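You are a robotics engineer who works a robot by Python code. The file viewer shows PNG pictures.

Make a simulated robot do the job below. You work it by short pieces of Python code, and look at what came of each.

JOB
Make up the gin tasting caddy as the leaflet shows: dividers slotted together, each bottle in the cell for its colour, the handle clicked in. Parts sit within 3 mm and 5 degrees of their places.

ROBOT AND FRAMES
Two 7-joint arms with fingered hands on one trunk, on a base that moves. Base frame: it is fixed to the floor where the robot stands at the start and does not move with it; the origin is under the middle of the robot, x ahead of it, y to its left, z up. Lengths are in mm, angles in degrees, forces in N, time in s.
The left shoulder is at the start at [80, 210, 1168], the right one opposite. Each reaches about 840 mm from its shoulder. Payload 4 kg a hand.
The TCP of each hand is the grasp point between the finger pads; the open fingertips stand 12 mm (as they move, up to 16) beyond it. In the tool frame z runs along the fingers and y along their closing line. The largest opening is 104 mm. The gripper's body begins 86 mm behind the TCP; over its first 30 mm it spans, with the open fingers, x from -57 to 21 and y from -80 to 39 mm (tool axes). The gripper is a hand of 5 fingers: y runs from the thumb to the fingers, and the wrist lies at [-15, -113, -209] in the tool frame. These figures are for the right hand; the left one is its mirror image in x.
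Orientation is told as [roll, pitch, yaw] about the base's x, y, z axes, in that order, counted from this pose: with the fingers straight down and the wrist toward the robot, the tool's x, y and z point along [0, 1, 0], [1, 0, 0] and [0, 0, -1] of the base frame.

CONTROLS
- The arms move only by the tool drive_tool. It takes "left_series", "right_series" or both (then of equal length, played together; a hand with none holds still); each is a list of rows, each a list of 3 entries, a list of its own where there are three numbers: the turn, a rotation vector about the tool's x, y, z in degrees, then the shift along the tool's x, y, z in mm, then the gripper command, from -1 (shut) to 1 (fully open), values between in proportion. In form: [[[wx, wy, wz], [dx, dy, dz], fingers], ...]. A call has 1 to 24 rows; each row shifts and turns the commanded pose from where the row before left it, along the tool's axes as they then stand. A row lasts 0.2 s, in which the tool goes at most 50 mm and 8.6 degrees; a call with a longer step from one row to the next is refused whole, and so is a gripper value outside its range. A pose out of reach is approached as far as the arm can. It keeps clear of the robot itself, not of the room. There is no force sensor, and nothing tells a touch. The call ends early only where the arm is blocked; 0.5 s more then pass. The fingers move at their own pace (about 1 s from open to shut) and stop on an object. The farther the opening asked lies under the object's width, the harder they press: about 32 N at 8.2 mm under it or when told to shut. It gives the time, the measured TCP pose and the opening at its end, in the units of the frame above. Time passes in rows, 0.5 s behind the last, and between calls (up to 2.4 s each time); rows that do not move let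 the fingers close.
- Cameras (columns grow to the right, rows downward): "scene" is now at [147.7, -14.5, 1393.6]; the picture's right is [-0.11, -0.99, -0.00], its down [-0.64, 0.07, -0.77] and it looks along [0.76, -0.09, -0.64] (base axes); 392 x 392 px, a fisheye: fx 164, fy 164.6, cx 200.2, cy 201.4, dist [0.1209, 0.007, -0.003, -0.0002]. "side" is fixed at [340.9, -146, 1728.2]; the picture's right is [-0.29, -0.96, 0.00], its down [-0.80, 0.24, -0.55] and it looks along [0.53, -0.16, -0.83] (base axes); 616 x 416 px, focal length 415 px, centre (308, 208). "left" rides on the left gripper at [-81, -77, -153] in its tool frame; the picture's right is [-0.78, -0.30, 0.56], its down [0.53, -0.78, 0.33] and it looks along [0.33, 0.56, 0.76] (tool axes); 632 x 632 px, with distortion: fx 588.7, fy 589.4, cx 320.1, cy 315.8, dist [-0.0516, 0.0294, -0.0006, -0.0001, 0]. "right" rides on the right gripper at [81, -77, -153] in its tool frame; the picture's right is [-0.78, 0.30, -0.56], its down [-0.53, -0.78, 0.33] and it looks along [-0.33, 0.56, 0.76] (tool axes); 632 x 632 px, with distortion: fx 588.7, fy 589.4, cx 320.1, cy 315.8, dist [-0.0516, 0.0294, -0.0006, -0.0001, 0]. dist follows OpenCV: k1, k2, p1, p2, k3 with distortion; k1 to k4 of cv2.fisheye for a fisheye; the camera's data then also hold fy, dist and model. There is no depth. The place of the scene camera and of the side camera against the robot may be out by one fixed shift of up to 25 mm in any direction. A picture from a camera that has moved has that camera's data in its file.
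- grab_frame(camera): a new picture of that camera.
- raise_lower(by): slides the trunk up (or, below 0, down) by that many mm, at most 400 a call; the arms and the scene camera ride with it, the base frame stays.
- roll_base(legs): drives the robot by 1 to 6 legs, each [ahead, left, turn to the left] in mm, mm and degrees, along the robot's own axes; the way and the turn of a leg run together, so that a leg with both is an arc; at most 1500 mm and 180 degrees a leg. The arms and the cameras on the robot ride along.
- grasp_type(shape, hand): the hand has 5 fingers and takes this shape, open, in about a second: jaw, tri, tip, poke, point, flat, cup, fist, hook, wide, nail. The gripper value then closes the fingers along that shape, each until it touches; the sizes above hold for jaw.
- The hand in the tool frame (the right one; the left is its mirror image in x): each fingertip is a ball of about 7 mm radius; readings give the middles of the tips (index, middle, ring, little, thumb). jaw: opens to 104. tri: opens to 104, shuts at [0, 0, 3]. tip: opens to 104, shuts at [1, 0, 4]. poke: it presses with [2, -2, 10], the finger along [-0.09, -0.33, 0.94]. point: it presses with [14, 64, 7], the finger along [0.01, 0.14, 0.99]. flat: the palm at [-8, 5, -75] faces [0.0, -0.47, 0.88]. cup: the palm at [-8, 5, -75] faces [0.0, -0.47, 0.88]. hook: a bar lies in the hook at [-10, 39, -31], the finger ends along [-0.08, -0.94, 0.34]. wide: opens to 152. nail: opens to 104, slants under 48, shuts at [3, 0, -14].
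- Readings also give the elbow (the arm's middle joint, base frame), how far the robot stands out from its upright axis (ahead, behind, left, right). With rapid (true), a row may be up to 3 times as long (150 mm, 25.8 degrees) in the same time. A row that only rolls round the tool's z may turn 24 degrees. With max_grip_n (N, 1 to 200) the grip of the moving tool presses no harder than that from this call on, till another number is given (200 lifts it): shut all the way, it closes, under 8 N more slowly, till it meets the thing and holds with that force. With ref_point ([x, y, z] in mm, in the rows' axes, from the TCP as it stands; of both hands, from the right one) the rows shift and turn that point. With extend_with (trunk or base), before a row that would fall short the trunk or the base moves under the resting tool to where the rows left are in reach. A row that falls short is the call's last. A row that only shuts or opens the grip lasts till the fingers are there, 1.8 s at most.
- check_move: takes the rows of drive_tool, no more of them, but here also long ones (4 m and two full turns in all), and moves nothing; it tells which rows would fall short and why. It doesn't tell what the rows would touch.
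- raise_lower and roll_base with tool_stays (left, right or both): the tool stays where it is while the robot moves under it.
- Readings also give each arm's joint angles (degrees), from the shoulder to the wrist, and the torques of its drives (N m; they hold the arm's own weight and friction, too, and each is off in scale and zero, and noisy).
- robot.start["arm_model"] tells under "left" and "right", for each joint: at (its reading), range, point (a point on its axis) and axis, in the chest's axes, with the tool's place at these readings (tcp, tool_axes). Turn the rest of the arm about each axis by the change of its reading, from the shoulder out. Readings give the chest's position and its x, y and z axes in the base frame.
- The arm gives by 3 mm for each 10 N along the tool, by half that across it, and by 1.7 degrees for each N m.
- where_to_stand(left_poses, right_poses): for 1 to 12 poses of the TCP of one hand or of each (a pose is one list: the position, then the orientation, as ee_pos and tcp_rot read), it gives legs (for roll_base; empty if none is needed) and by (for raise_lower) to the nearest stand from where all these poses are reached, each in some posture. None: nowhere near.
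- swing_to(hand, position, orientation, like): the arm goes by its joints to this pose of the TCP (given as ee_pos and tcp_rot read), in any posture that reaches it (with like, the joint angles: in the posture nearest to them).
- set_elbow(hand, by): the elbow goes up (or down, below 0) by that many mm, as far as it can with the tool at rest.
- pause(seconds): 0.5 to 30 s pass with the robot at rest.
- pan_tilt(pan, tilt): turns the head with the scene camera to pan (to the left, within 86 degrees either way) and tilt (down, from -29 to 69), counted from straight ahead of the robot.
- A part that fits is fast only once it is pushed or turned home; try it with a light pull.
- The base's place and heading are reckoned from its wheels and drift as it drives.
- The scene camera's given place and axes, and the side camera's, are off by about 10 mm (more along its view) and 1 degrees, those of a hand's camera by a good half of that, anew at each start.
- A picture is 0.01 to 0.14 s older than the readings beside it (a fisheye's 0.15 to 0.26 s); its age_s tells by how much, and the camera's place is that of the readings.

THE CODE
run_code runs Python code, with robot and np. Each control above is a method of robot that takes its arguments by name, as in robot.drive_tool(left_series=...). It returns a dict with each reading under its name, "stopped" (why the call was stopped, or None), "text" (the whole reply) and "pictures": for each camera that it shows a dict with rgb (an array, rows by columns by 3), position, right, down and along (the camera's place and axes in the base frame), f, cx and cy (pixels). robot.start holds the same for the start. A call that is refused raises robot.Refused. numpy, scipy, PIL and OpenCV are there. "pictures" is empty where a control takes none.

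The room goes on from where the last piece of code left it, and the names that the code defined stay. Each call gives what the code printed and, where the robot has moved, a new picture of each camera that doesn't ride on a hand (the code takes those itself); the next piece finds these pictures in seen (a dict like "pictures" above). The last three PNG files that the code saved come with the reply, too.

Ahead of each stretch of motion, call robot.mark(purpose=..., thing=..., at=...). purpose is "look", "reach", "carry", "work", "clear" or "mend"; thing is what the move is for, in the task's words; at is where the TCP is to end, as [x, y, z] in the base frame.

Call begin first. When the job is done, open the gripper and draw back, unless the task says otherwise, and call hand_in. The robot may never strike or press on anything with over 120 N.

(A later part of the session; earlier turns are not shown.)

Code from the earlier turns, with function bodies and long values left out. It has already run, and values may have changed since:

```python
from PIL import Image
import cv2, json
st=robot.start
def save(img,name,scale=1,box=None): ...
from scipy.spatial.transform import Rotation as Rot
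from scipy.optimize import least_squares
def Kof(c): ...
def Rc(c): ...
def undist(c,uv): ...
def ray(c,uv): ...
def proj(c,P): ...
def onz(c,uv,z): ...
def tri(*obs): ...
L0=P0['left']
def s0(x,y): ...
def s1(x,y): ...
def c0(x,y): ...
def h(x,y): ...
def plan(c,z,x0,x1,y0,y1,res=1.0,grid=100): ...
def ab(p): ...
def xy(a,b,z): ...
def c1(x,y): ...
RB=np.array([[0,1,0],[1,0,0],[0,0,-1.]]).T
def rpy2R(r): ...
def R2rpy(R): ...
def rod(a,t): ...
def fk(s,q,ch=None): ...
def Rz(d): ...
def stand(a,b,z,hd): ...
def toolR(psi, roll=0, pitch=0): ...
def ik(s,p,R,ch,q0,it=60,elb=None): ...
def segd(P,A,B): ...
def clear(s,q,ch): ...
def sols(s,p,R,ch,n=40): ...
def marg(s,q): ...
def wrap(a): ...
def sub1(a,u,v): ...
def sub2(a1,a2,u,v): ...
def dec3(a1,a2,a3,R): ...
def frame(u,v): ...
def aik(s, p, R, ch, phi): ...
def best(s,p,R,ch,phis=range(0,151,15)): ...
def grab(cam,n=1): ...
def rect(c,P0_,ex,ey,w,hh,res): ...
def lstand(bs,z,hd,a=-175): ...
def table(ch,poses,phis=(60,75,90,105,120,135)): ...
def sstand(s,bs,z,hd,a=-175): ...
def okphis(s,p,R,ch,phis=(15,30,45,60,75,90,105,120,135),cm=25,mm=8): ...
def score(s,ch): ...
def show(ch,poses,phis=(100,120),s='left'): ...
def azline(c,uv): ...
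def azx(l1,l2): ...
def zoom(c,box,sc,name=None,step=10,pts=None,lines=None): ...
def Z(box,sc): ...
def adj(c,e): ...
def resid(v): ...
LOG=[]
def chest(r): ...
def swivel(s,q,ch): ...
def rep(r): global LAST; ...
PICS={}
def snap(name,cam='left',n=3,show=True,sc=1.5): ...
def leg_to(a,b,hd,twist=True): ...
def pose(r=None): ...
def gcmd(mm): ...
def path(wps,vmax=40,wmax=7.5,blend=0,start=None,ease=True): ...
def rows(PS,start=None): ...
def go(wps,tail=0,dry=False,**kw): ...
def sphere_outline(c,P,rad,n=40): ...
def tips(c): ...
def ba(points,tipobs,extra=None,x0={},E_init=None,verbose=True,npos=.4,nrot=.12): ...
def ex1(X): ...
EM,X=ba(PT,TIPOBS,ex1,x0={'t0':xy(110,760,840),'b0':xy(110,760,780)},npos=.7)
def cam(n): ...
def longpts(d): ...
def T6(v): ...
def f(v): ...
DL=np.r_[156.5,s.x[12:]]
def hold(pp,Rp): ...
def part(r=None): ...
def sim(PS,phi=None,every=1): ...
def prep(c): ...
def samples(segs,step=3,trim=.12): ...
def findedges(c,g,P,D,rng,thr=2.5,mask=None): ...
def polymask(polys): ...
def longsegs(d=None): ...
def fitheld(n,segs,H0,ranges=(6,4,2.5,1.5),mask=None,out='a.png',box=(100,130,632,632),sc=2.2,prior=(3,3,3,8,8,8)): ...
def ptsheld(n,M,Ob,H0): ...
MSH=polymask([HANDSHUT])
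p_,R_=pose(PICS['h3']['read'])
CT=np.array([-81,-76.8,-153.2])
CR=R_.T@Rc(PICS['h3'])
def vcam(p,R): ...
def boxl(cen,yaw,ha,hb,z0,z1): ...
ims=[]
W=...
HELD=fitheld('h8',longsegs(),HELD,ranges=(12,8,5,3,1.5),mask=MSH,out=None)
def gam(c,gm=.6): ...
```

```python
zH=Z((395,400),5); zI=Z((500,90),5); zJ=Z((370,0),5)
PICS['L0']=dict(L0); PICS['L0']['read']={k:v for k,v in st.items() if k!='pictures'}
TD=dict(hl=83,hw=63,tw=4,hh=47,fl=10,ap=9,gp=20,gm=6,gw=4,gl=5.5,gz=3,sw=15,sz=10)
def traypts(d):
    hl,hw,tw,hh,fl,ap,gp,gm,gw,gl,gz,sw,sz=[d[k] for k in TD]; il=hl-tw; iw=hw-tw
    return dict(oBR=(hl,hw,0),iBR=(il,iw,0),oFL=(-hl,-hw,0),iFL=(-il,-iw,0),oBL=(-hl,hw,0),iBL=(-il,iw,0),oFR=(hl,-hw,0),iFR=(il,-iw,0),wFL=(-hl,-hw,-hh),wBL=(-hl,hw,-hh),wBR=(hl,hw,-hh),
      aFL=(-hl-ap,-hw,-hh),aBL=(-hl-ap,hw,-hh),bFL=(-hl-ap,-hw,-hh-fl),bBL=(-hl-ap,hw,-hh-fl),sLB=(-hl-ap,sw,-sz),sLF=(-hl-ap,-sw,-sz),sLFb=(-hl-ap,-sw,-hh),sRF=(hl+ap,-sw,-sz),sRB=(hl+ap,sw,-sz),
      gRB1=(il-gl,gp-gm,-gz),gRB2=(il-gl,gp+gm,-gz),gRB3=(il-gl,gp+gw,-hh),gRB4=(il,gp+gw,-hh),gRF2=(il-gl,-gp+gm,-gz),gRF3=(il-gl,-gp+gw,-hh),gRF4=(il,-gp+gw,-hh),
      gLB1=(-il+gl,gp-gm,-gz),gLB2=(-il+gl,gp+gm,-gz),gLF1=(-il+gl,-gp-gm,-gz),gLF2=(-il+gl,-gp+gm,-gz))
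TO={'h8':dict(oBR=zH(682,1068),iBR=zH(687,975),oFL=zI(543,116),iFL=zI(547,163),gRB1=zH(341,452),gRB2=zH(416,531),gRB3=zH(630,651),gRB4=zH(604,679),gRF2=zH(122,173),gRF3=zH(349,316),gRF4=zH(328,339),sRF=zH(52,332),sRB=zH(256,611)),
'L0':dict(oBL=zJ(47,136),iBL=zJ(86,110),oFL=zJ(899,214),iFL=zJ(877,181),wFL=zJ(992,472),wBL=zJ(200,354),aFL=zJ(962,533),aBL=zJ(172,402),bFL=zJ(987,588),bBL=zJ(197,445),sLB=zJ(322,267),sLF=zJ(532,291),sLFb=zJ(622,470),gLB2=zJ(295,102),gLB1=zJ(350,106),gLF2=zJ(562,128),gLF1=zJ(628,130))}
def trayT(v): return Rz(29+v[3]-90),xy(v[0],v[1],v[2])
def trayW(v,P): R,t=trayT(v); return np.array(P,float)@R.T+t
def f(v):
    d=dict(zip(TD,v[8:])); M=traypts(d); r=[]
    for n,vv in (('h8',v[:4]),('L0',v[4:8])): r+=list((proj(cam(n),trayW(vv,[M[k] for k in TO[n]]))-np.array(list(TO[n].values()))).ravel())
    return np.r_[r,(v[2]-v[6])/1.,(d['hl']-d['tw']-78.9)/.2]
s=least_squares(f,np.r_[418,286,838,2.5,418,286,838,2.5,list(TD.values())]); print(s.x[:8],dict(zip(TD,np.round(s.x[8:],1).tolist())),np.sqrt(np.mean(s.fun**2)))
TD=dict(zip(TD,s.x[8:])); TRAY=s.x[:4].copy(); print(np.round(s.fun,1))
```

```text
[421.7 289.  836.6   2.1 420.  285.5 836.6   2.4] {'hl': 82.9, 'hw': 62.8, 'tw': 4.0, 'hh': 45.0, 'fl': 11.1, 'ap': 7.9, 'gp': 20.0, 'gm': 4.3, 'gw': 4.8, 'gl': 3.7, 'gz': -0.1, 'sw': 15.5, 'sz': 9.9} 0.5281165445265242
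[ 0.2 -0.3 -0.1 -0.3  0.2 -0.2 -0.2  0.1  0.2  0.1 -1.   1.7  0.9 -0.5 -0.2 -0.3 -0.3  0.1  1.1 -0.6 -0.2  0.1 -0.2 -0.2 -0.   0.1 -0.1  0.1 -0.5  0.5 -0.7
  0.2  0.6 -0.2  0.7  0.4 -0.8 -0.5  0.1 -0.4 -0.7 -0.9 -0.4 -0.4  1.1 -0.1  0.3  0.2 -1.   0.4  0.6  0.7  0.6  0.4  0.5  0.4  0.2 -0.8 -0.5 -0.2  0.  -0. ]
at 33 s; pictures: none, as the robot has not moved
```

```python
def onTray(x,y,z,psi=180): return trayW(TRAY,[x,y,z]),toolR(psi+TRAY[3])
def inTray(P): R,t=trayT(TRAY); return (np.array(P)-t)@R
r=go([hold(*onTray(0,20,55+13))+(-1,)],vmax=28,tail=1)
c=snap('h9')
HELD=fitheld('h9',longsegs(),HELD,ranges=(8,5,3,1.5),mask=MSH,out=None)
def traysegs(d,which):
    hl,hw,tw,hh,fl,ap,gp,gm,gw,gl,gz,sw,sz=[d[k] for k in TD]; il=hl-tw; iw=hw-tw; S=[]
    for l,w in ((hl,hw),(il,iw)):
        C=[(-l,-w,0),(l,-w,0),(l,w,0),(-l,w,0)]; S+=[(C[i],C[(i+1)%4]) for i in range(4)]
    if 'g' in which:
        for sx in (1,-1):
            for y in (gp-gm,gp+gm,-gp-gm,-gp+gm): S.append(((sx*il,y,0),(sx*(il-gl),y,0)))
    if 's' in which:
        for sx in (1,-1): S+=[((sx*(hl+ap),-sw,-sz),(sx*(hl+ap),sw,-sz))]
    return S
c=cam('h9'); zoom(gam(PICS['h9'],.7),(100,130,632,632),2.2,'a.png',lines=[proj(c,trayW(TRAY,np.linspace(a,b,8))) for a,b in traysegs(TD,'gs')])
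```

```text
t 34.8 stopped: None | tcp [723.5  -1.1 887.2] ab [439.9 296.5 887.2] rot [-0.2, -6.2, -164.8] open 0.1
   q [  66.5   86.3 -123.6   40.6  -64.4  109.1    1.9] phi 121 {'up': 103, 'fore': 116, 'hand': 168, 'cam': 257} chest [-165.5  467.5 1222.3] base [271.4, -443.1, -16.4]
   rows 5 err [-0.7 -0.4 -2.4] [-0.1 -0.2 -0.3]
held: t [ -7.2   2.7 -16.5] yaw,pitch,roll [-16.8   5.4   2.6] n 204 med 0.12 sd [0.05, 0.08, 0.1, 0.05, 0.08, 0.06]
at 35 s; pictures: scene, side, h9.png, a.png
```

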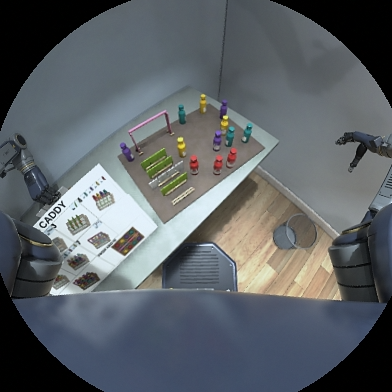

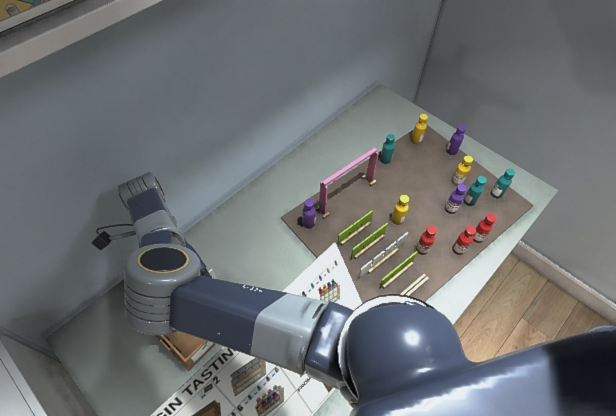

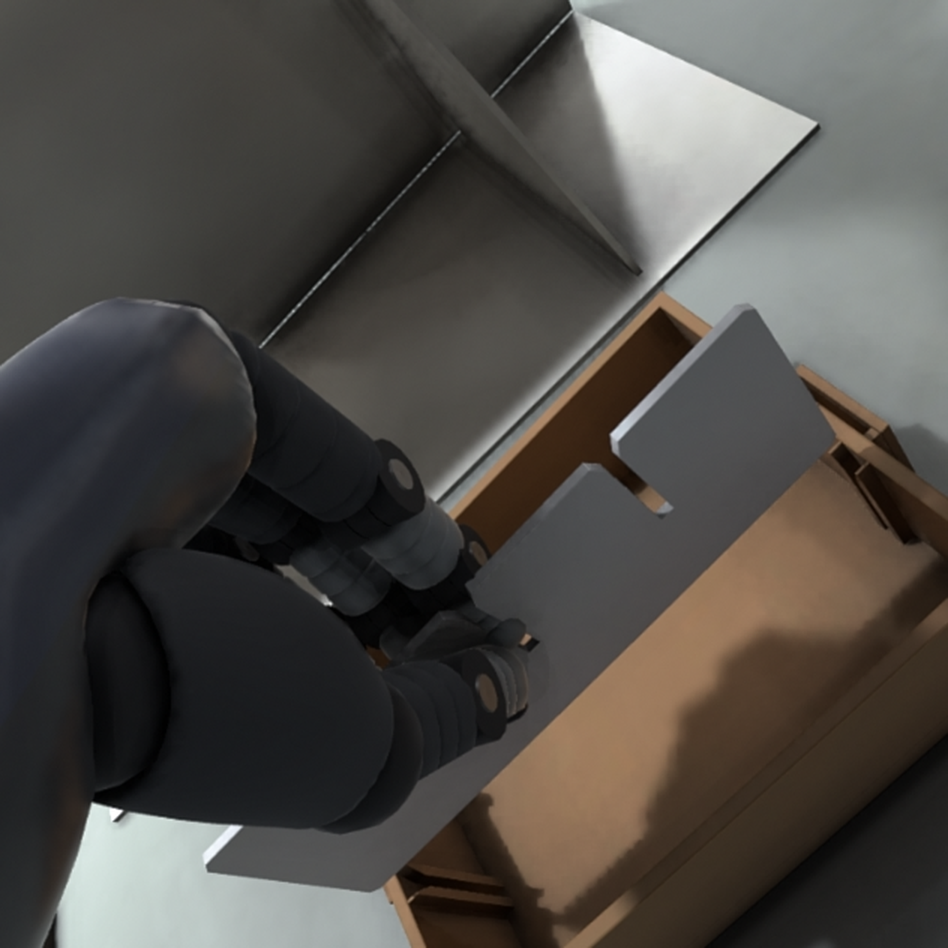

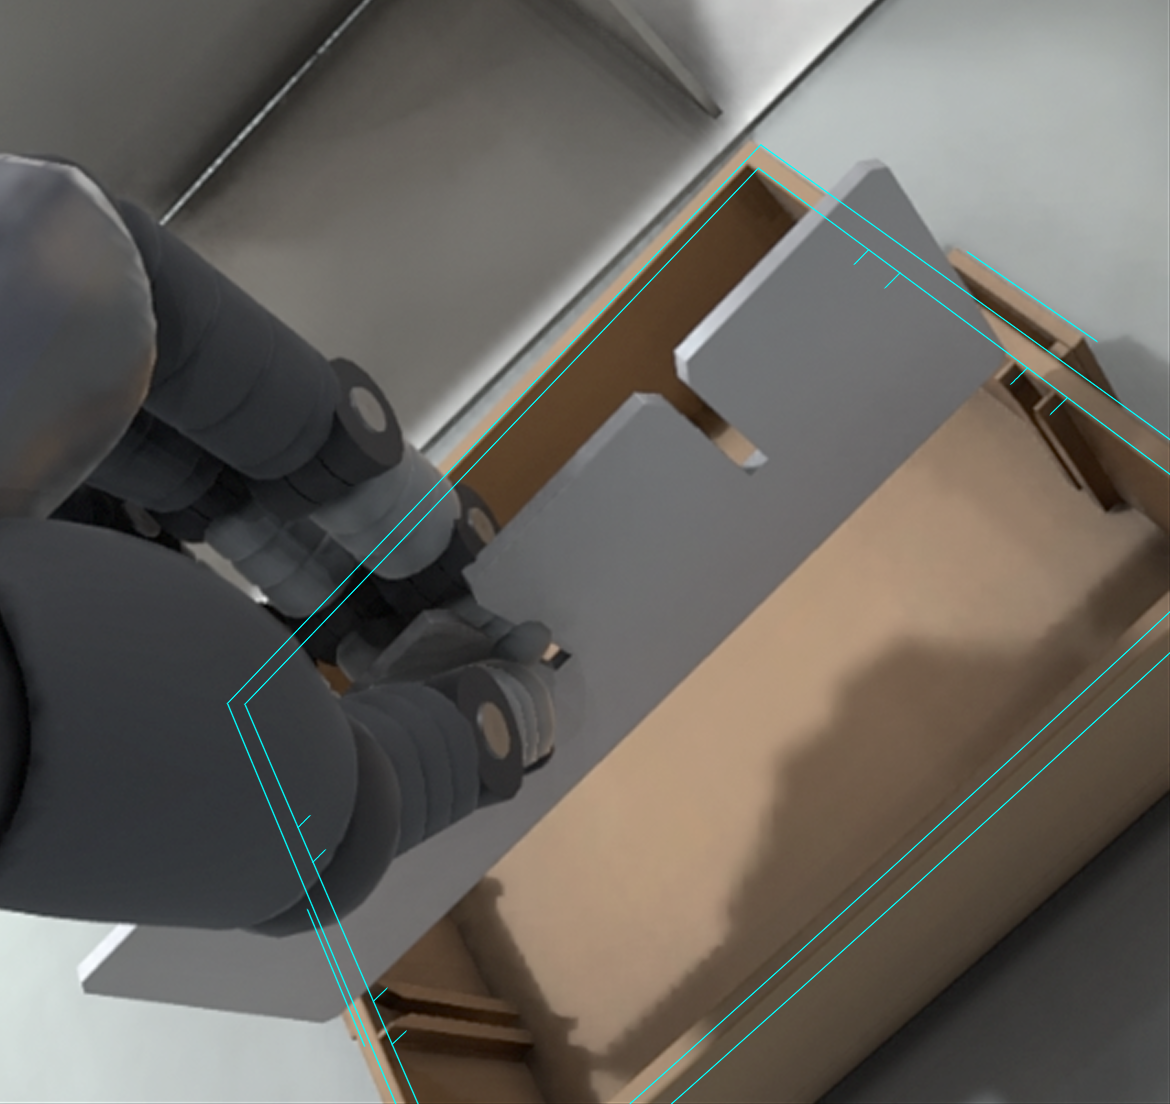

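```python
def fitobj(n,segs,T0,ranges=(8,5,3,1.5),mask=None,prior=(3,3,3,.3,.3,2),step=2,thr=2.0,verbose=True):
    c=cam(n) if isinstance(n,str) else n; g=prep(PICS[n] if isinstance(n,str) else n); P,D,I=samples(segs,step); v=np.zeros(6)
    def TT(v): return T0[0]@Rot.from_rotvec(np.radians(v[3:])).as_matrix(),T0[1]+T0[0]@v[:3]
    def Wd(v,P): R,t=TT(v); return P@R.T+t
    for rg in ranges:
        m,nn,ok=findedges(c,g,Wd(v,P),D@TT(v)[0].T,rg,mask=mask,thr=thr)
        s=least_squares(lambda v:np.r_[((proj(c,Wd(v,P[ok]))-m[ok])*nn[ok]).sum(1)/.5,3*v/np.array(prior)],v,loss='cauchy' if rg<4 else 'soft_l1'); v=s.x
    if verbose: print('fit d',np.round(v,2).tolist(),'n',ok.sum(),'med',round(np.median(np.abs(s.fun[:-6]))*.5,2))
    return TT(v)
def wire(c,T,segs,col=(0,255,255)): return [(proj(c,np.linspace(a,b,8)@T[0].T+T[1]),col) for a,b in segs]
def heldmask(n,corners,grow=5):
    p,R=part(PICS[n]['read']); uv=proj(cam(n),np.array(corners,float)@R.T+p); m=np.zeros((632,632),np.uint8); cv2.fillConvexPoly(m,cv2.convexHull(uv.astype(np.int32)),1)
    return cv2.dilate(m,np.ones((2*grow+1,)*2,np.uint8))>0
LONGBOX=[(x,y,z) for x in(-78.3,78.3) for y in(-1.5,1.5) for z in(0,55)]
def rel(n,T):
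    p,R=part(PICS[n]['read']); return lambda P:(np.array(P,float)@R.T+p-T[1])@T[0]
T9=fitobj('h9',traysegs(TD,'s'),trayT(TRAY),mask=MSH|heldmask('h9',LONGBOX))
T9=fitobj('h9',traysegs(TD,'s'),T9,ranges=(3,1.5),mask=MSH|heldmask('h9',LONGBOX))
print(ab(T9[1]),R2rpy(T9[0]@RB))
c=cam('h9'); zoom(gam(PICS['h9'],.7),(200,170,632,632),2.6,'a.png',lines=wire(c,T9,traysegs(TD,'gs')))
print(rel('h9',T9)([(-78.3,0,55),(78.3,0,55),(-78.3,0,0),(78.3,0,0)]))
```

```text
fit d [0.74, 1.92, 1.81, 0.44, -0.13, -0.07] n 164 med 0.09
fit d [-0.0, 0.0, 0.01, 0.0, -0.03, 0.01] n 165 med 0.09
[423.7 289.7 838.5] [  0.4  -0.2 -58.9]
[[-77.4  15.5   9.7]
 [ 79.2  17.7  10.9]
 [-77.8  16.4  64.7]
 [ 78.8  18.6  65.9]]
at 35 s; pictures: a.png
```

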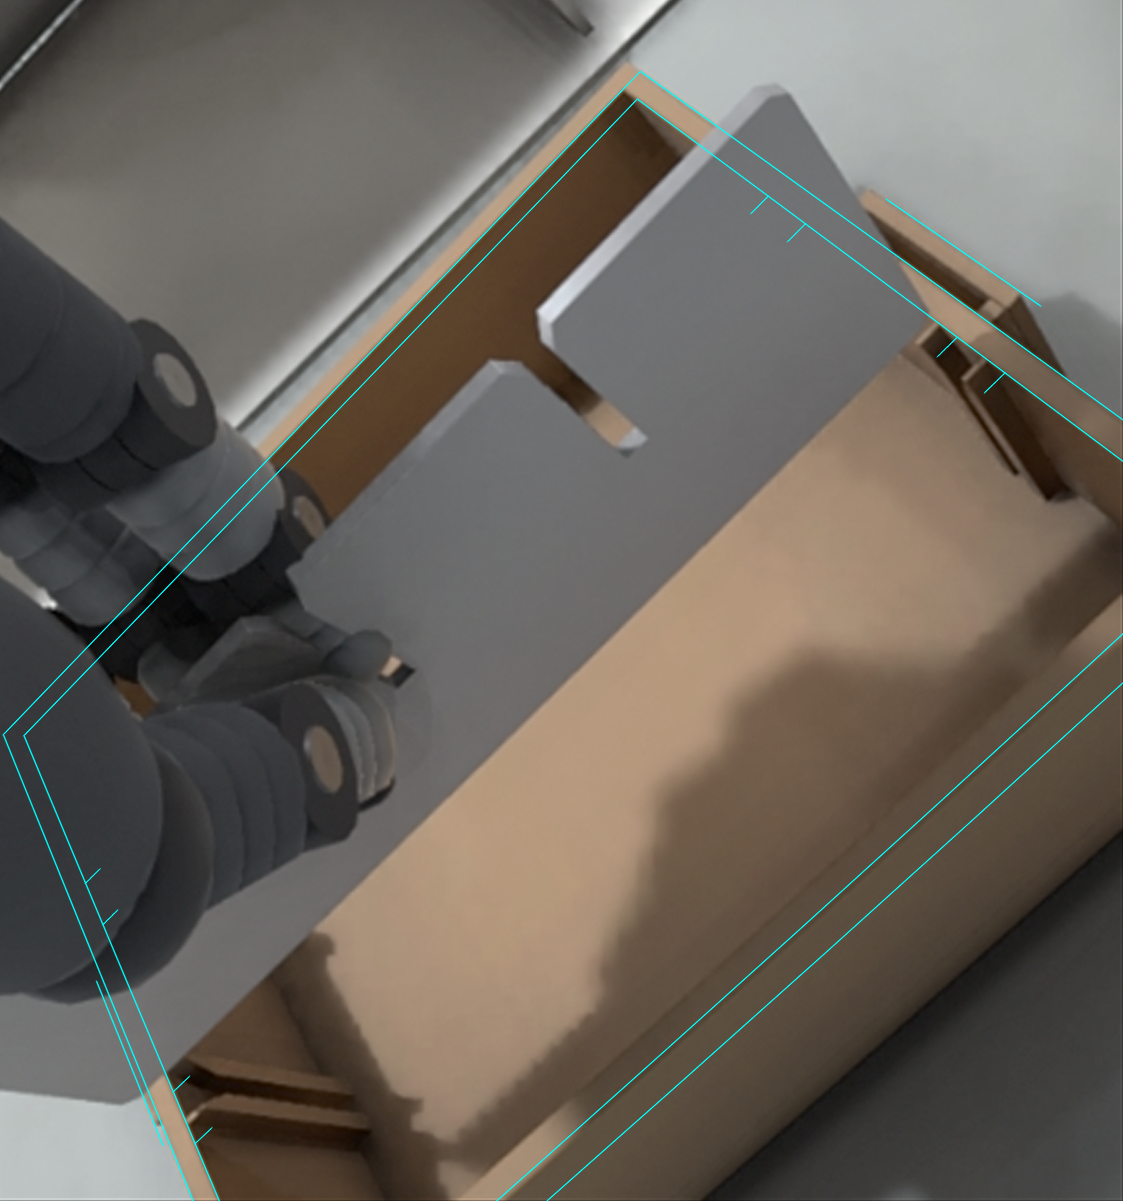

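```python
def ptsobj(n,M,Ob,T0,prior=(10,10,10,.3,.3,5)):
    c=cam(n)
    def TT(v): return T0[0]@Rot.from_rotvec(np.radians(v[3:])).as_matrix(),T0[1]+T0[0]@v[:3]
    s=least_squares(lambda v:np.r_[(proj(c,np.array([M[k] for k in Ob],float)@TT(v)[0].T+TT(v)[1])-np.array(list(Ob.values()))).ravel(),v/np.array(prior)],np.zeros(6),loss='soft_l1'); print('pts d',s.x,'res',s.fun[:-6]); return TT(s.x)
zK=Z((200,170),2.6); M=traypts(TD); M['gLB3']=(-M['gRB3'][0],)+M['gRB3'][1:]
TO['h9']=dict(oFL=zK(628,62),iFL=zK(626,92),gLB1=zK(916,345),gLB2=zK(963,379),gRB2=zK(207,1099),gRB1=zK(190,1059),sLF=zK(872,188),sLB=zK(1018,293),gRB3=zK(370,1127),gLB3=zK(1050,499))
T9=ptsobj('h9',M,TO['h9'],trayT(TRAY))
T9=fitobj('h9',traysegs(TD,'s'),T9,ranges=(3,2,1.5),mask=MSH|heldmask('h9',LONGBOX))
print(ab(T9[1]),R2rpy(T9[0]@RB))
zoom(gam(PICS['h9'],.7),(200,170,632,632),2.6,'a.png',lines=wire(c,T9,traysegs(TD,'gs')))
print(rel('h9',T9)([(-78.3,0,55),(78.3,0,55),(-78.3,0,0),(78.3,0,0)]))
```

```text
pts d [ 0.7 -2.4  0.3  0.1  0.  -0.1] res [ 0.   0.3 -0.4 -0.7  0.6 -0.6  0.1 -0.1  0.2  1.2 -1.7 -2.7 -1.2  0.2  0.7  0.3  3.  -0.2 -0.6  1. ]
fit d [0.01, 0.8, 1.64, -0.04, -0.22, 0.1] n 263 med 0.1
[420.2 289.8 838.6] [  0.   -0.2 -58.9]
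[[-77.4  19.    9.7]
 [ 79.2  21.1  10.8]
 [-77.8  19.5  64.7]
 [ 78.8  21.6  65.8]]
at 35 s; pictures: a.png
```

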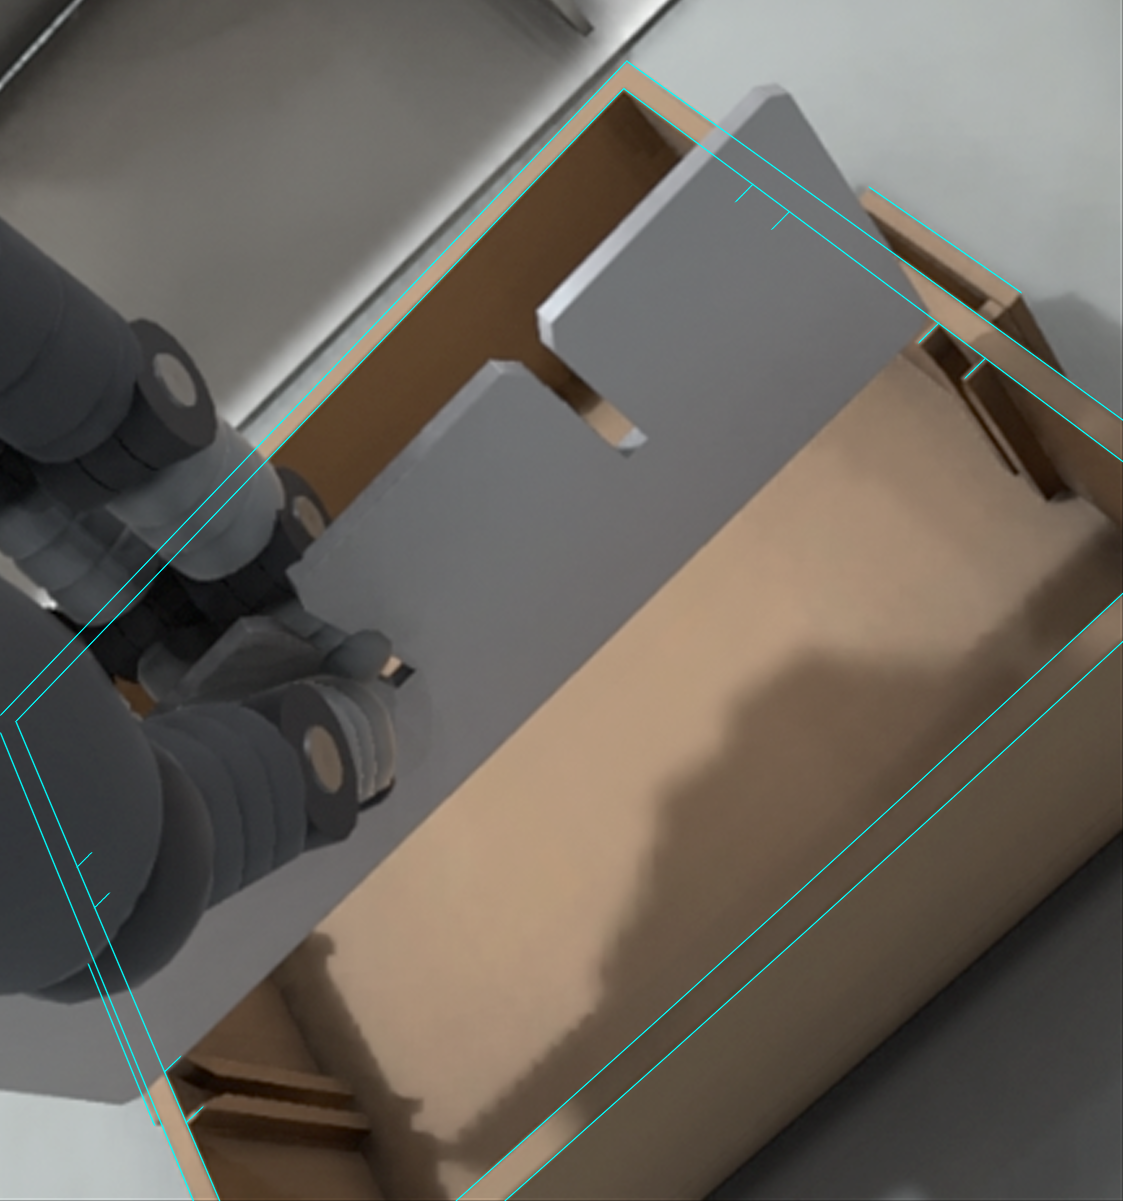

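```python
FLIP=np.diag([1.,-1,-1])   # plate x along tray +x, plate z down
def tgt(T,x,y,z,Rr=FLIP): return hold(T[1]+T[0]@np.array([x,y,z],float),T[0]@Rr)
r=go([tgt(T9,0,20,55+6)+(-1,4),tgt(T9,0,20,55-12)+(-1,6)],ease=False)
def look(n,segs,box,T,ranges=(5,3,1.5),show=True,tsegs=None,hm=None,sc=2.2,zb=(100,130,632,632)):
    global HELD
    snap(n,show=False); hm=MSH if hm is None else hm
    HELD=fitheld(n,segs,HELD,ranges=ranges,mask=hm,out=None)
    T=fitobj(n,tsegs or traysegs(TD,'s'),T,ranges=(4,3,1.5),mask=hm|heldmask(n,box)); c=cam(n)
    print('tray',ab(T[1]),np.round(R2rpy(T[0]@RB)+[0,0,61],2)); p,R=part(PICS[n]['read'])
    if show: zoom(gam(PICS[n],.7),zb,sc,'a.png',lines=wire(c,T,tsegs or traysegs(TD,'gs'))+wire(c,(R,p),segs,(255,255,0)))
    return T
T10=look('h10',longsegs(),LONGBOX,T9); print(rel('h10',T10)([(-78.3,0,55),(78.3,0,55),(-78.3,0,0),(78.3,0,0)]))
```

```text
t 36.1 stopped: None | tcp [724.   -0.6 865.3] ab [440.6 296.3 865.3] rot [-0.7, -6.1, -165.1] open 0.1
   q [  65.1   84.  -126.2   38.8  -63.9  106.3    1. ] phi 123 {'up': 96, 'fore': 108, 'hand': 174, 'cam': 256} chest [-166.8  467.3 1224.4] base [271.4, -443.1, -16.4]
   rows 5 err [1.2 0.2 0.4] [-0.1  0.3  0.4]
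held: t [ -7.3   3.4 -14.9] yaw,pitch,roll [-16.7   5.5   2.4] n 204 med 0.11 sd [0.05, 0.07, 0.09, 0.05, 0.07, 0.05]
fit d [-0.58, 0.43, -1.01, 0.18, -0.04, 0.08] n 241 med 0.14
tray [420.6 289.2 837.6] [ 0.2 -0.2  2.2]
[[-77.8  19.5 -11.8]
 [ 78.8  20.1 -12.4]
 [-77.6  19.8  43.2]
 [ 79.   20.4  42.6]]
at 36 s; pictures: scene, side, a.png
```

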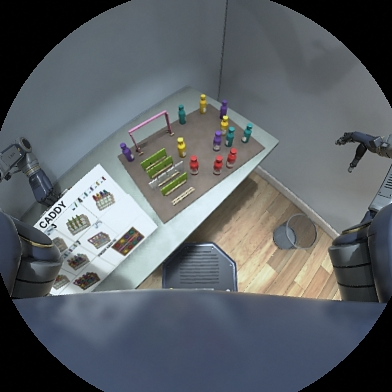

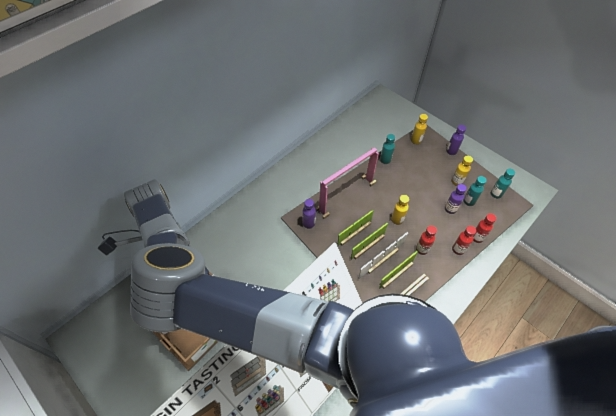

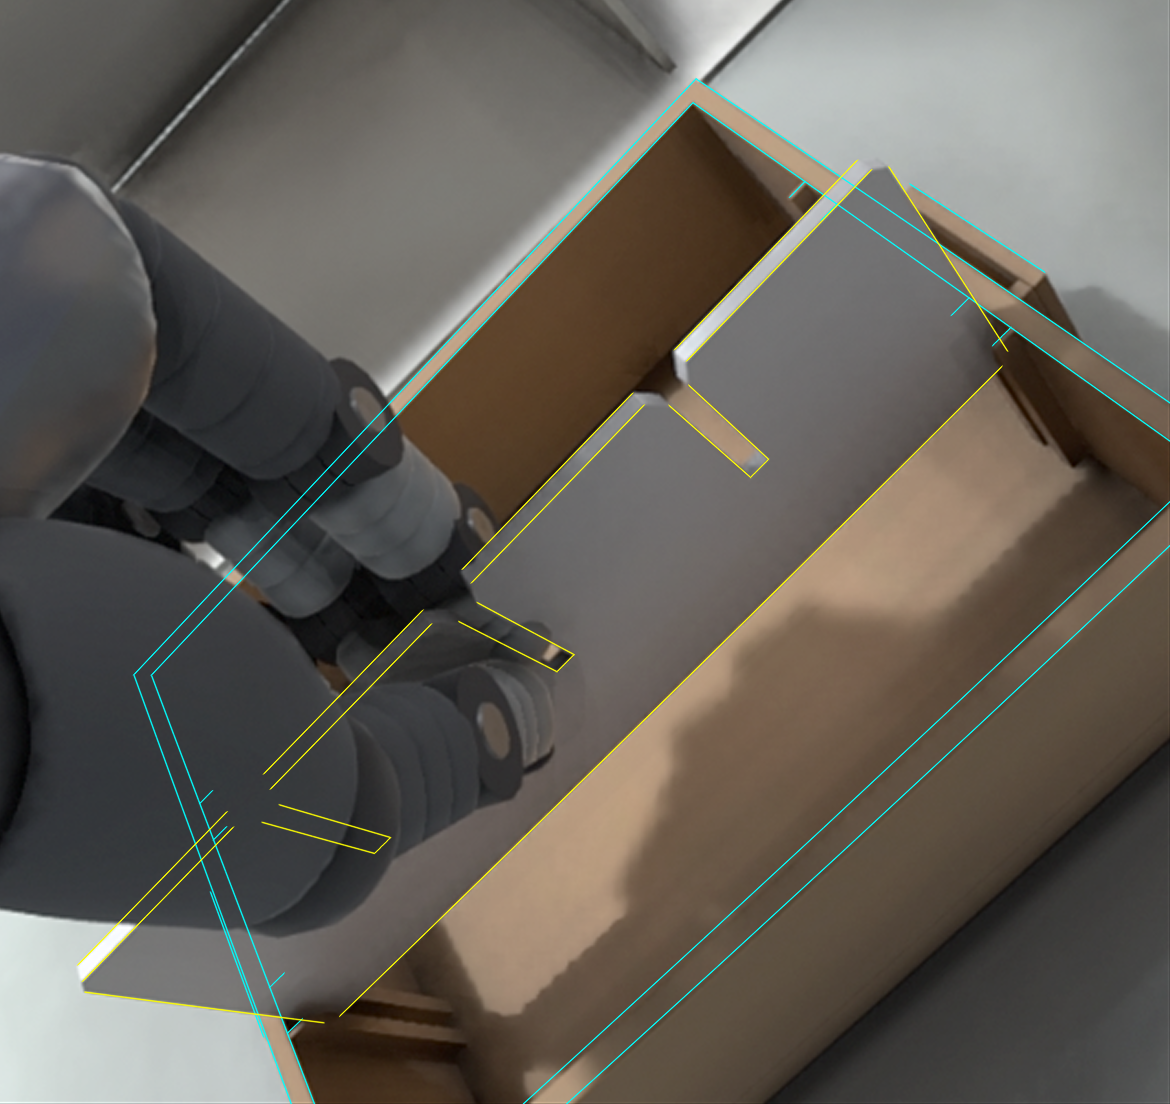

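```python
def snap(name,cam='left',n=3,show=True,sc=1.5):
    global LAST
    rs_=[robot.grab_frame(camera=cam) for i in range(n)]; c=dict(rs_[-1]['pictures'][cam])
    c['rgb']=np.clip(np.mean([x['pictures'][cam]['rgb'].astype(float) for x in rs_],0)+.5,0,255).astype(np.uint8)
    if 'left_ee_pos' in rs_[-1]:
        new={k:v for k,v in rs_[-1].items() if k!='pictures'}; d=np.array(new['left_ee_pos'])-LAST['left_ee_pos']
        if np.abs(d).max()>.4: print('   settled by',d)
        LAST=new
    c['read']=LAST; PICS[name]=c
    if show: save(c['rgb'],name+'.png',sc)
    return c
snap('h10',show=False); p,R=pose(); print(R.T@(PICS['h10']['position']-p))
HELD=fitheld('h10',longsegs(),HELD,mask=MSH,out=None)
r=go([tgt(T10,0,20,55-45-1.0)+(-1,7)],ease=False,tail=1)
T11=look('h11',longsegs(),LONGBOX,T10); print(rel('h11',T11)([(-78.3,0,55),(78.3,0,55),(-78.3,0,0),(78.3,0,0)])); print(LAST['left_joint torques'])
```

```text
[ -80.2  -76.8 -153. ]
held: t [ -7.3   3.4 -14.9] yaw,pitch,roll [-16.7   5.5   2.4] n 204 med 0.11 sd [0.05, 0.07, 0.09, 0.05, 0.07, 0.05]
t 37.5 stopped: None | tcp [724.3   0.8 832.3] ab [441.5 295.3 832.3] rot [-0.9, -5.8, -165.4] open 0.1
   q [  63.1   79.6 -127.    33.7  -65.3  104.1   -1.1] phi 123 {'up': 77, 'fore': 88, 'hand': 190, 'cam': 263} chest [-167.2  467.5 1224.4] base [271.4, -443.1, -16.4]
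   rows 6 err [0.5 0.9 0.9] [ 0.3  0.1 -0.1]
held: t [ -7.8   2.6 -17.2] yaw,pitch,roll [-15.4   5.    2. ] n 119 med 0.42 sd [0.07, 0.11, 0.16, 0.12, 0.11, 0.09]
fit d [-0.39, -0.6, 0.57, -0.31, -0.07, -0.04] n 318 med 0.11
tray [420.  288.9 838.2] [-0.1 -0.3  2.1]
[[-79.2  24.1 -42.3]
 [ 77.3  20.5 -44.3]
 [-78.5  24.4  12.6]
 [ 78.   20.8  10.7]]
[-0.45, 16.06, 1.94, -1.76, 0.02, 0.67, 0.08]
at 38 s; pictures: scene, side, a.png
```

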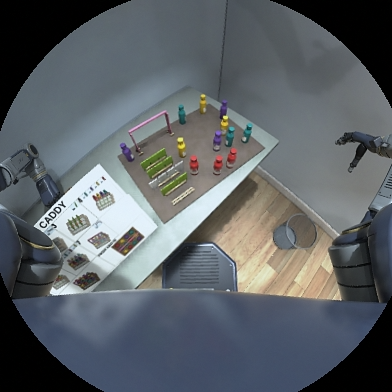

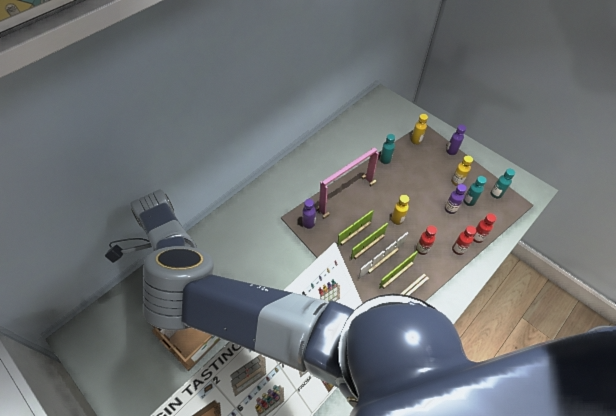

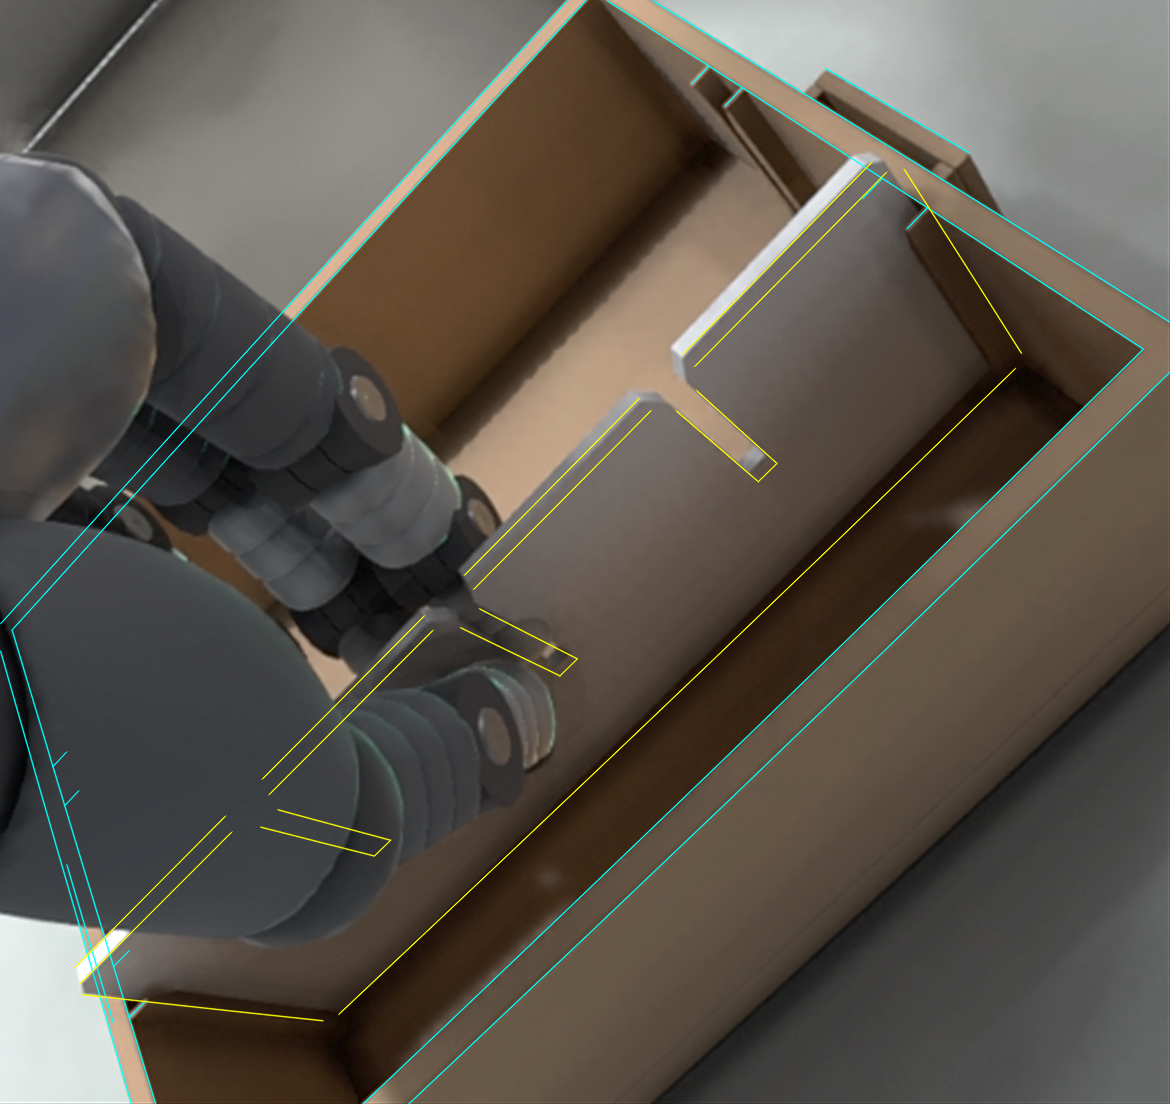

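```python
H10=fitheld('h10',longsegs(),(Rot.from_euler('ZXY',[-16.7,5.5,2.4],degrees=True).as_matrix(),np.array([-7.3,3.4,-14.9])),mask=MSH,out=None)
def longtop():
    L,H,P,D,w,cc,mw,cd,t=DL; S=longsegs()[3:]; return S+[((sx*L/2,-t/2,cc),(sx*L/2,-t/2,9)) for sx in(-1,1)]
p,R=pose(PICS['h11']['read']); print(R.T@(PICS['h11']['position']-p))
zL=Z((100,130),2.2)
H=ptsheld('h11',longpts(DL),dict(fTL=zL(853,156),TL2=zL(885,160),fm1=zL(672,348),d1=zL(765,457),fm2=zL(631,392),fTR=zL(77,966),TR2=zL(83,992)),H10)
HELD=fitheld('h11',longtop(),H,ranges=(2,1.5),mask=MSH,prior=(1,1,1,.5,1,1))
print(rel('h11',T11)([(-78.3,0,55),(78.3,0,55),(-78.3,0,0),(78.3,0,0)]))
for r_ in LOG[-3:]: print(r_['left_joint torques'],r_['left_fingertips'])
```

```text
held: t [ -7.3   3.4 -14.9] yaw,pitch,roll [-16.7   5.5   2.4] n 204 med 0.11 sd [0.05, 0.07, 0.09, 0.05, 0.07, 0.05]
[ -79.6  -76.1 -153.5]
held: t [ -7.    4.7 -15.9] yaw,pitch,roll [-16.9   5.5   2.4] n 91 med 0.19 sd [0.06, 0.14, 0.2, 0.43, 0.16, 0.13]
[[-78.8  20.3 -43.9]
 [ 77.8  20.8 -45. ]
 [-78.4  20.   11.1]
 [ 78.2  20.5  10. ]]
[0.19, 16.19, 2.1, -1.33, 0.23, 1.17, 0.11] [[-5.5, 4.9, 3.7], [12.3, 2.5, 4.2], [26.6, -0.6, -1.1], [43.6, 1.3, -12.0], [-0.5, -7.2, 2.6]]
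[-0.41, 15.81, 1.62, -1.41, 0.01, 1.05, 0.06] [[-5.5, 4.9, 3.7], [12.3, 2.5, 4.2], [26.6, -0.6, -1.1], [43.6, 1.3, -12.0], [-0.5, -7.2, 2.6]]
[-0.45, 16.06, 1.94, -1.76, 0.02, 0.67, 0.08] [[-5.9, 5.4, 3.8], [11.2, 2.9, 4.2], [27.9, 0.4, -0.6], [43.6, 1.3, -12.0], [0.3, -6.7, 2.1]]
at 38 s; pictures: a.png
```

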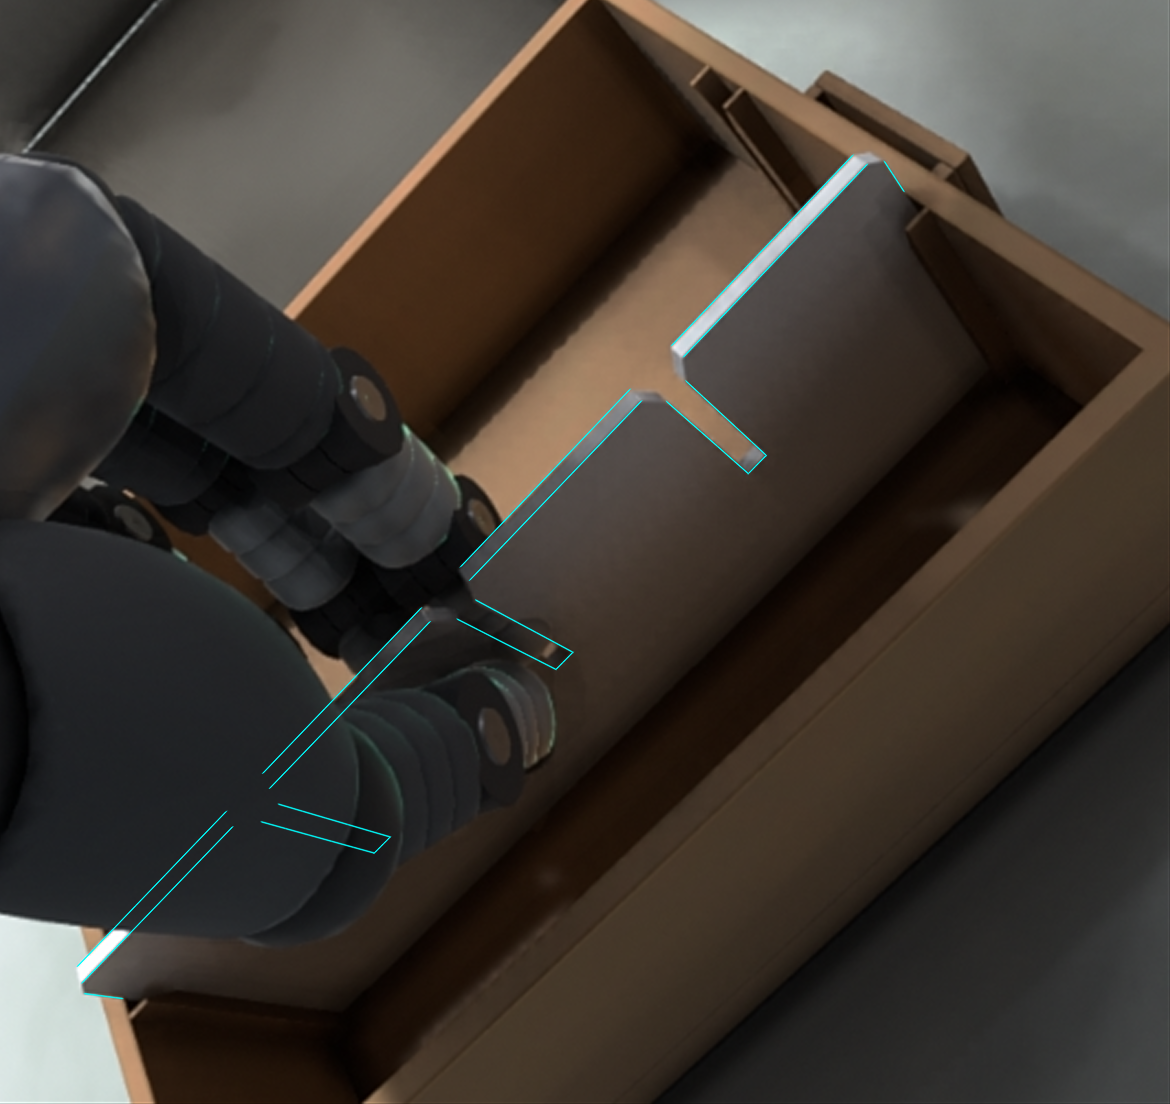

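```python
robot.mark(purpose='clear',thing='the first long divider',at=list(map(float,xy(435,300,905))))
p,R=pose()
r=robot.drive_tool(left_series=rows([(p+[0,0,-2],R,-1),(p+[0,0,-2],R,gcmd(18)),(p+[0,0,-2],R,gcmd(18))])); rep(r); print(r['left_fingertips'])
p,R=pose()
r=go([(p+[0,0,45],R,gcmd(20),22),(xy(425,335,915),toolR(176),gcmd(20))],blend=.6)
snap('h12',show=False); print([k for k in robot.grab_frame(camera='left')])
T12=fitobj('h12',traysegs(TD,'s'),T11,ranges=(4,3,1.5),mask=MSH); print(ab(T12[1]),np.round(R2rpy(T12[0]@RB)+[0,0,61],2))
c=cam('h12'); TP=(T12[0]@FLIP,T12[1]+T12[0]@np.array([0,20,10.]))
zoom(gam(PICS['h12'],.7),(100,130,632,632),2.2,'a.png',lines=wire(c,T12,traysegs(TD,'gs'))+wire(c,TP,longtop(),(255,255,0)))
```

```text
t 39.0 stopped: None | tcp [724.   -0.2 830. ] ab [440.8 296.  830. ] rot [-0.9, -5.8, -165.4] open 17.1
   q [  63.    79.3 -127.1   33.4  -65.4  103.8   -1.3] phi 123 {'up': 75, 'fore': 87, 'hand': 192, 'cam': 264} chest [-166.8  467.3 1224.4] base [271.4, -443.1, -16.4]
[[-5.4, 15.7, 3.6], [10.9, 15.9, 4.4], [28.1, 16.0, 0.3], [42.1, 17.5, -11.7], [0.1, -16.8, 3.0]]
t 40.6 stopped: None | tcp [727.7 -42.4 915. ] ab [423.5 334.7 915. ] rot [0.2, 0.3, -155.5] open 19.2
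   q [  73.2   93.1 -119.9   58.2  -57.5  101.2   19.7] phi 118 {'up': 133, 'fore': 140, 'hand': 134, 'cam': 210} chest [-166.7  467.4 1224.4] base [271.4, -443.1, -16.4]
   rows 5 err [-1.4 -0.4  0. ] [-0.1 -0.4 -0.5]
['stopped', 'text', 'taken', 'pictures']
fit d [-0.15, 1.24, -0.15, -0.16, 0.11, -0.11] n 293 med 0.11
[421.2 288.7 838. ] [-0.3 -0.2  2. ]
at 41 s; pictures: scene, side, a.png
```

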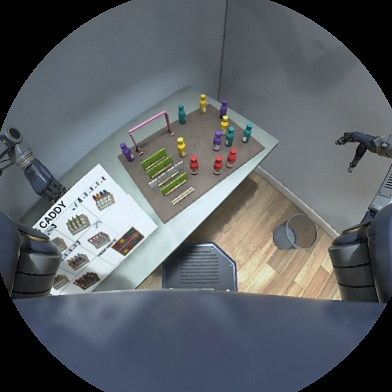

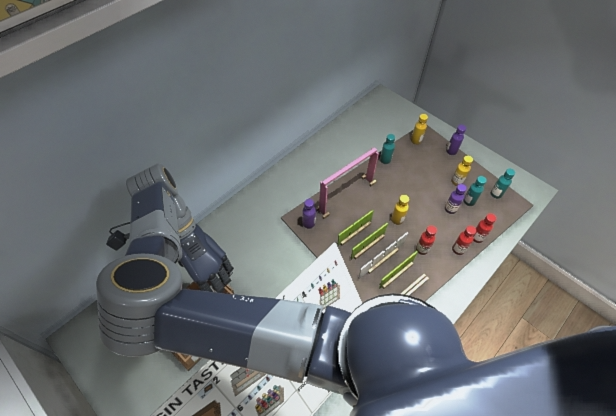

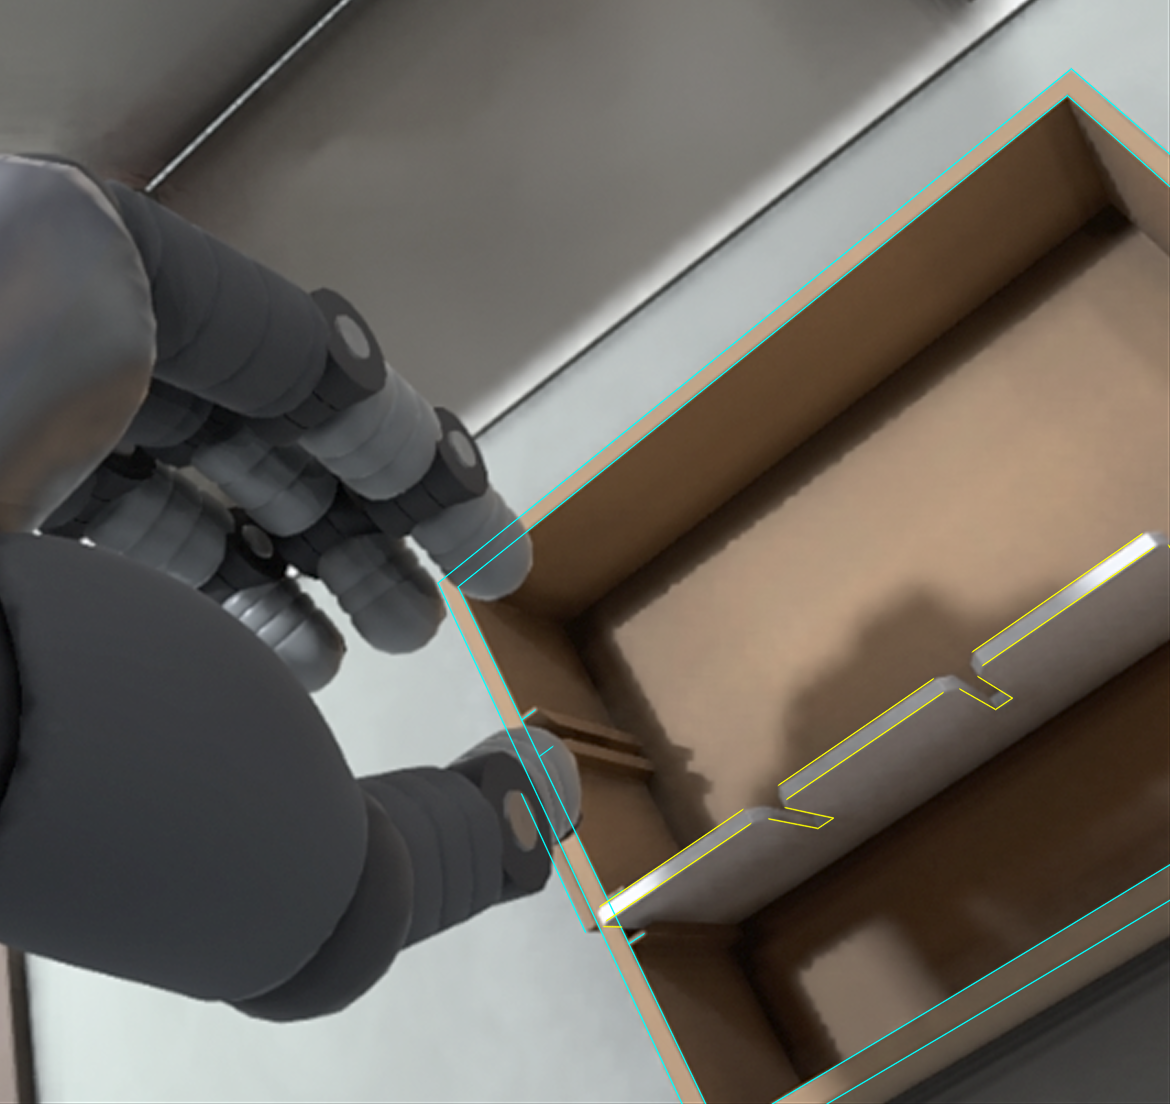

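```python
cts=[];crs=[]
for n,c in PICS.items():
    if c.get('model')=='radial':
        p,R=pose(c['read']); cts.append(R.T@(c['position']-p)); crs.append(R.T@Rc(c))
CT=np.mean(cts,0); CR=Rot.from_matrix(crs).mean().as_matrix(); print(np.round(CT,2),np.round(np.std(cts,0),2),np.round(np.std(np.degrees((Rot.from_matrix(CR).inv()*Rot.from_matrix(crs)).as_rotvec()),0),2).tolist())
def snap(name,cam='left',n=3,show=True,sc=1.5):
    global LAST
    c=grab(cam,n)
    if cam=='left':
        R2=Rc(c)@CR.T; p2=np.array(c['position'])-R2@CT; p,R=pose()
        if np.abs(p2-p).max()>1.5: print('   camera reading differs by',p2-p)
        R=Rot.from_matrix([R,R2]).mean().as_matrix(); p=(p+p2)/2
        LAST=dict(LAST); LAST['left_ee_pos']=list(p); LAST['left_tcp_rot']=list(R2rpy(R))
        c['position']=p+R@CT; c['right'],c['down'],c['along']=(R@CR).T
    c['read']=LAST; PICS[name]=c
    if show: save(c['rgb'],name+'.png',sc)
    return c
robot.mark(purpose='reach',thing='the second long divider',at=list(map(float,xy(217,698,830))))
g=gcmd(26)
W=[(xy(395,510,945),toolR(175),g),(xy(330,645,955),toolR(174),g),(xy(255,690,940),toolR(173),g),(xy(222,697,890),toolR(173),g,30)]
r=go(W,blend=.8,vmax=42)
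c=snap('h13')
```

```text
[ -80.5  -77.  -153.4] [0.8 0.9 0.6] [0.07, 0.08, 0.08]
t 44.3 stopped: None | tcp [ 730.3 -455.5  888.5] ab [225.5 697.3 888.5] rot [-0.3, -0.2, -157.7] open 24.9
   q [  28.6   87.1 -112.9   68.3  -47.1   79.3   67.1] phi 108 {'up': 104, 'fore': 81, 'hand': 119, 'cam': 59} chest [-168.4  468.5 1222.2] base [271.4, -443.1, -16.4]
   rows 13 err [ 3.2  1.5 -1.5] [0.2 0.3 0.3]
at 44 s; pictures: scene, side, h13.png
```

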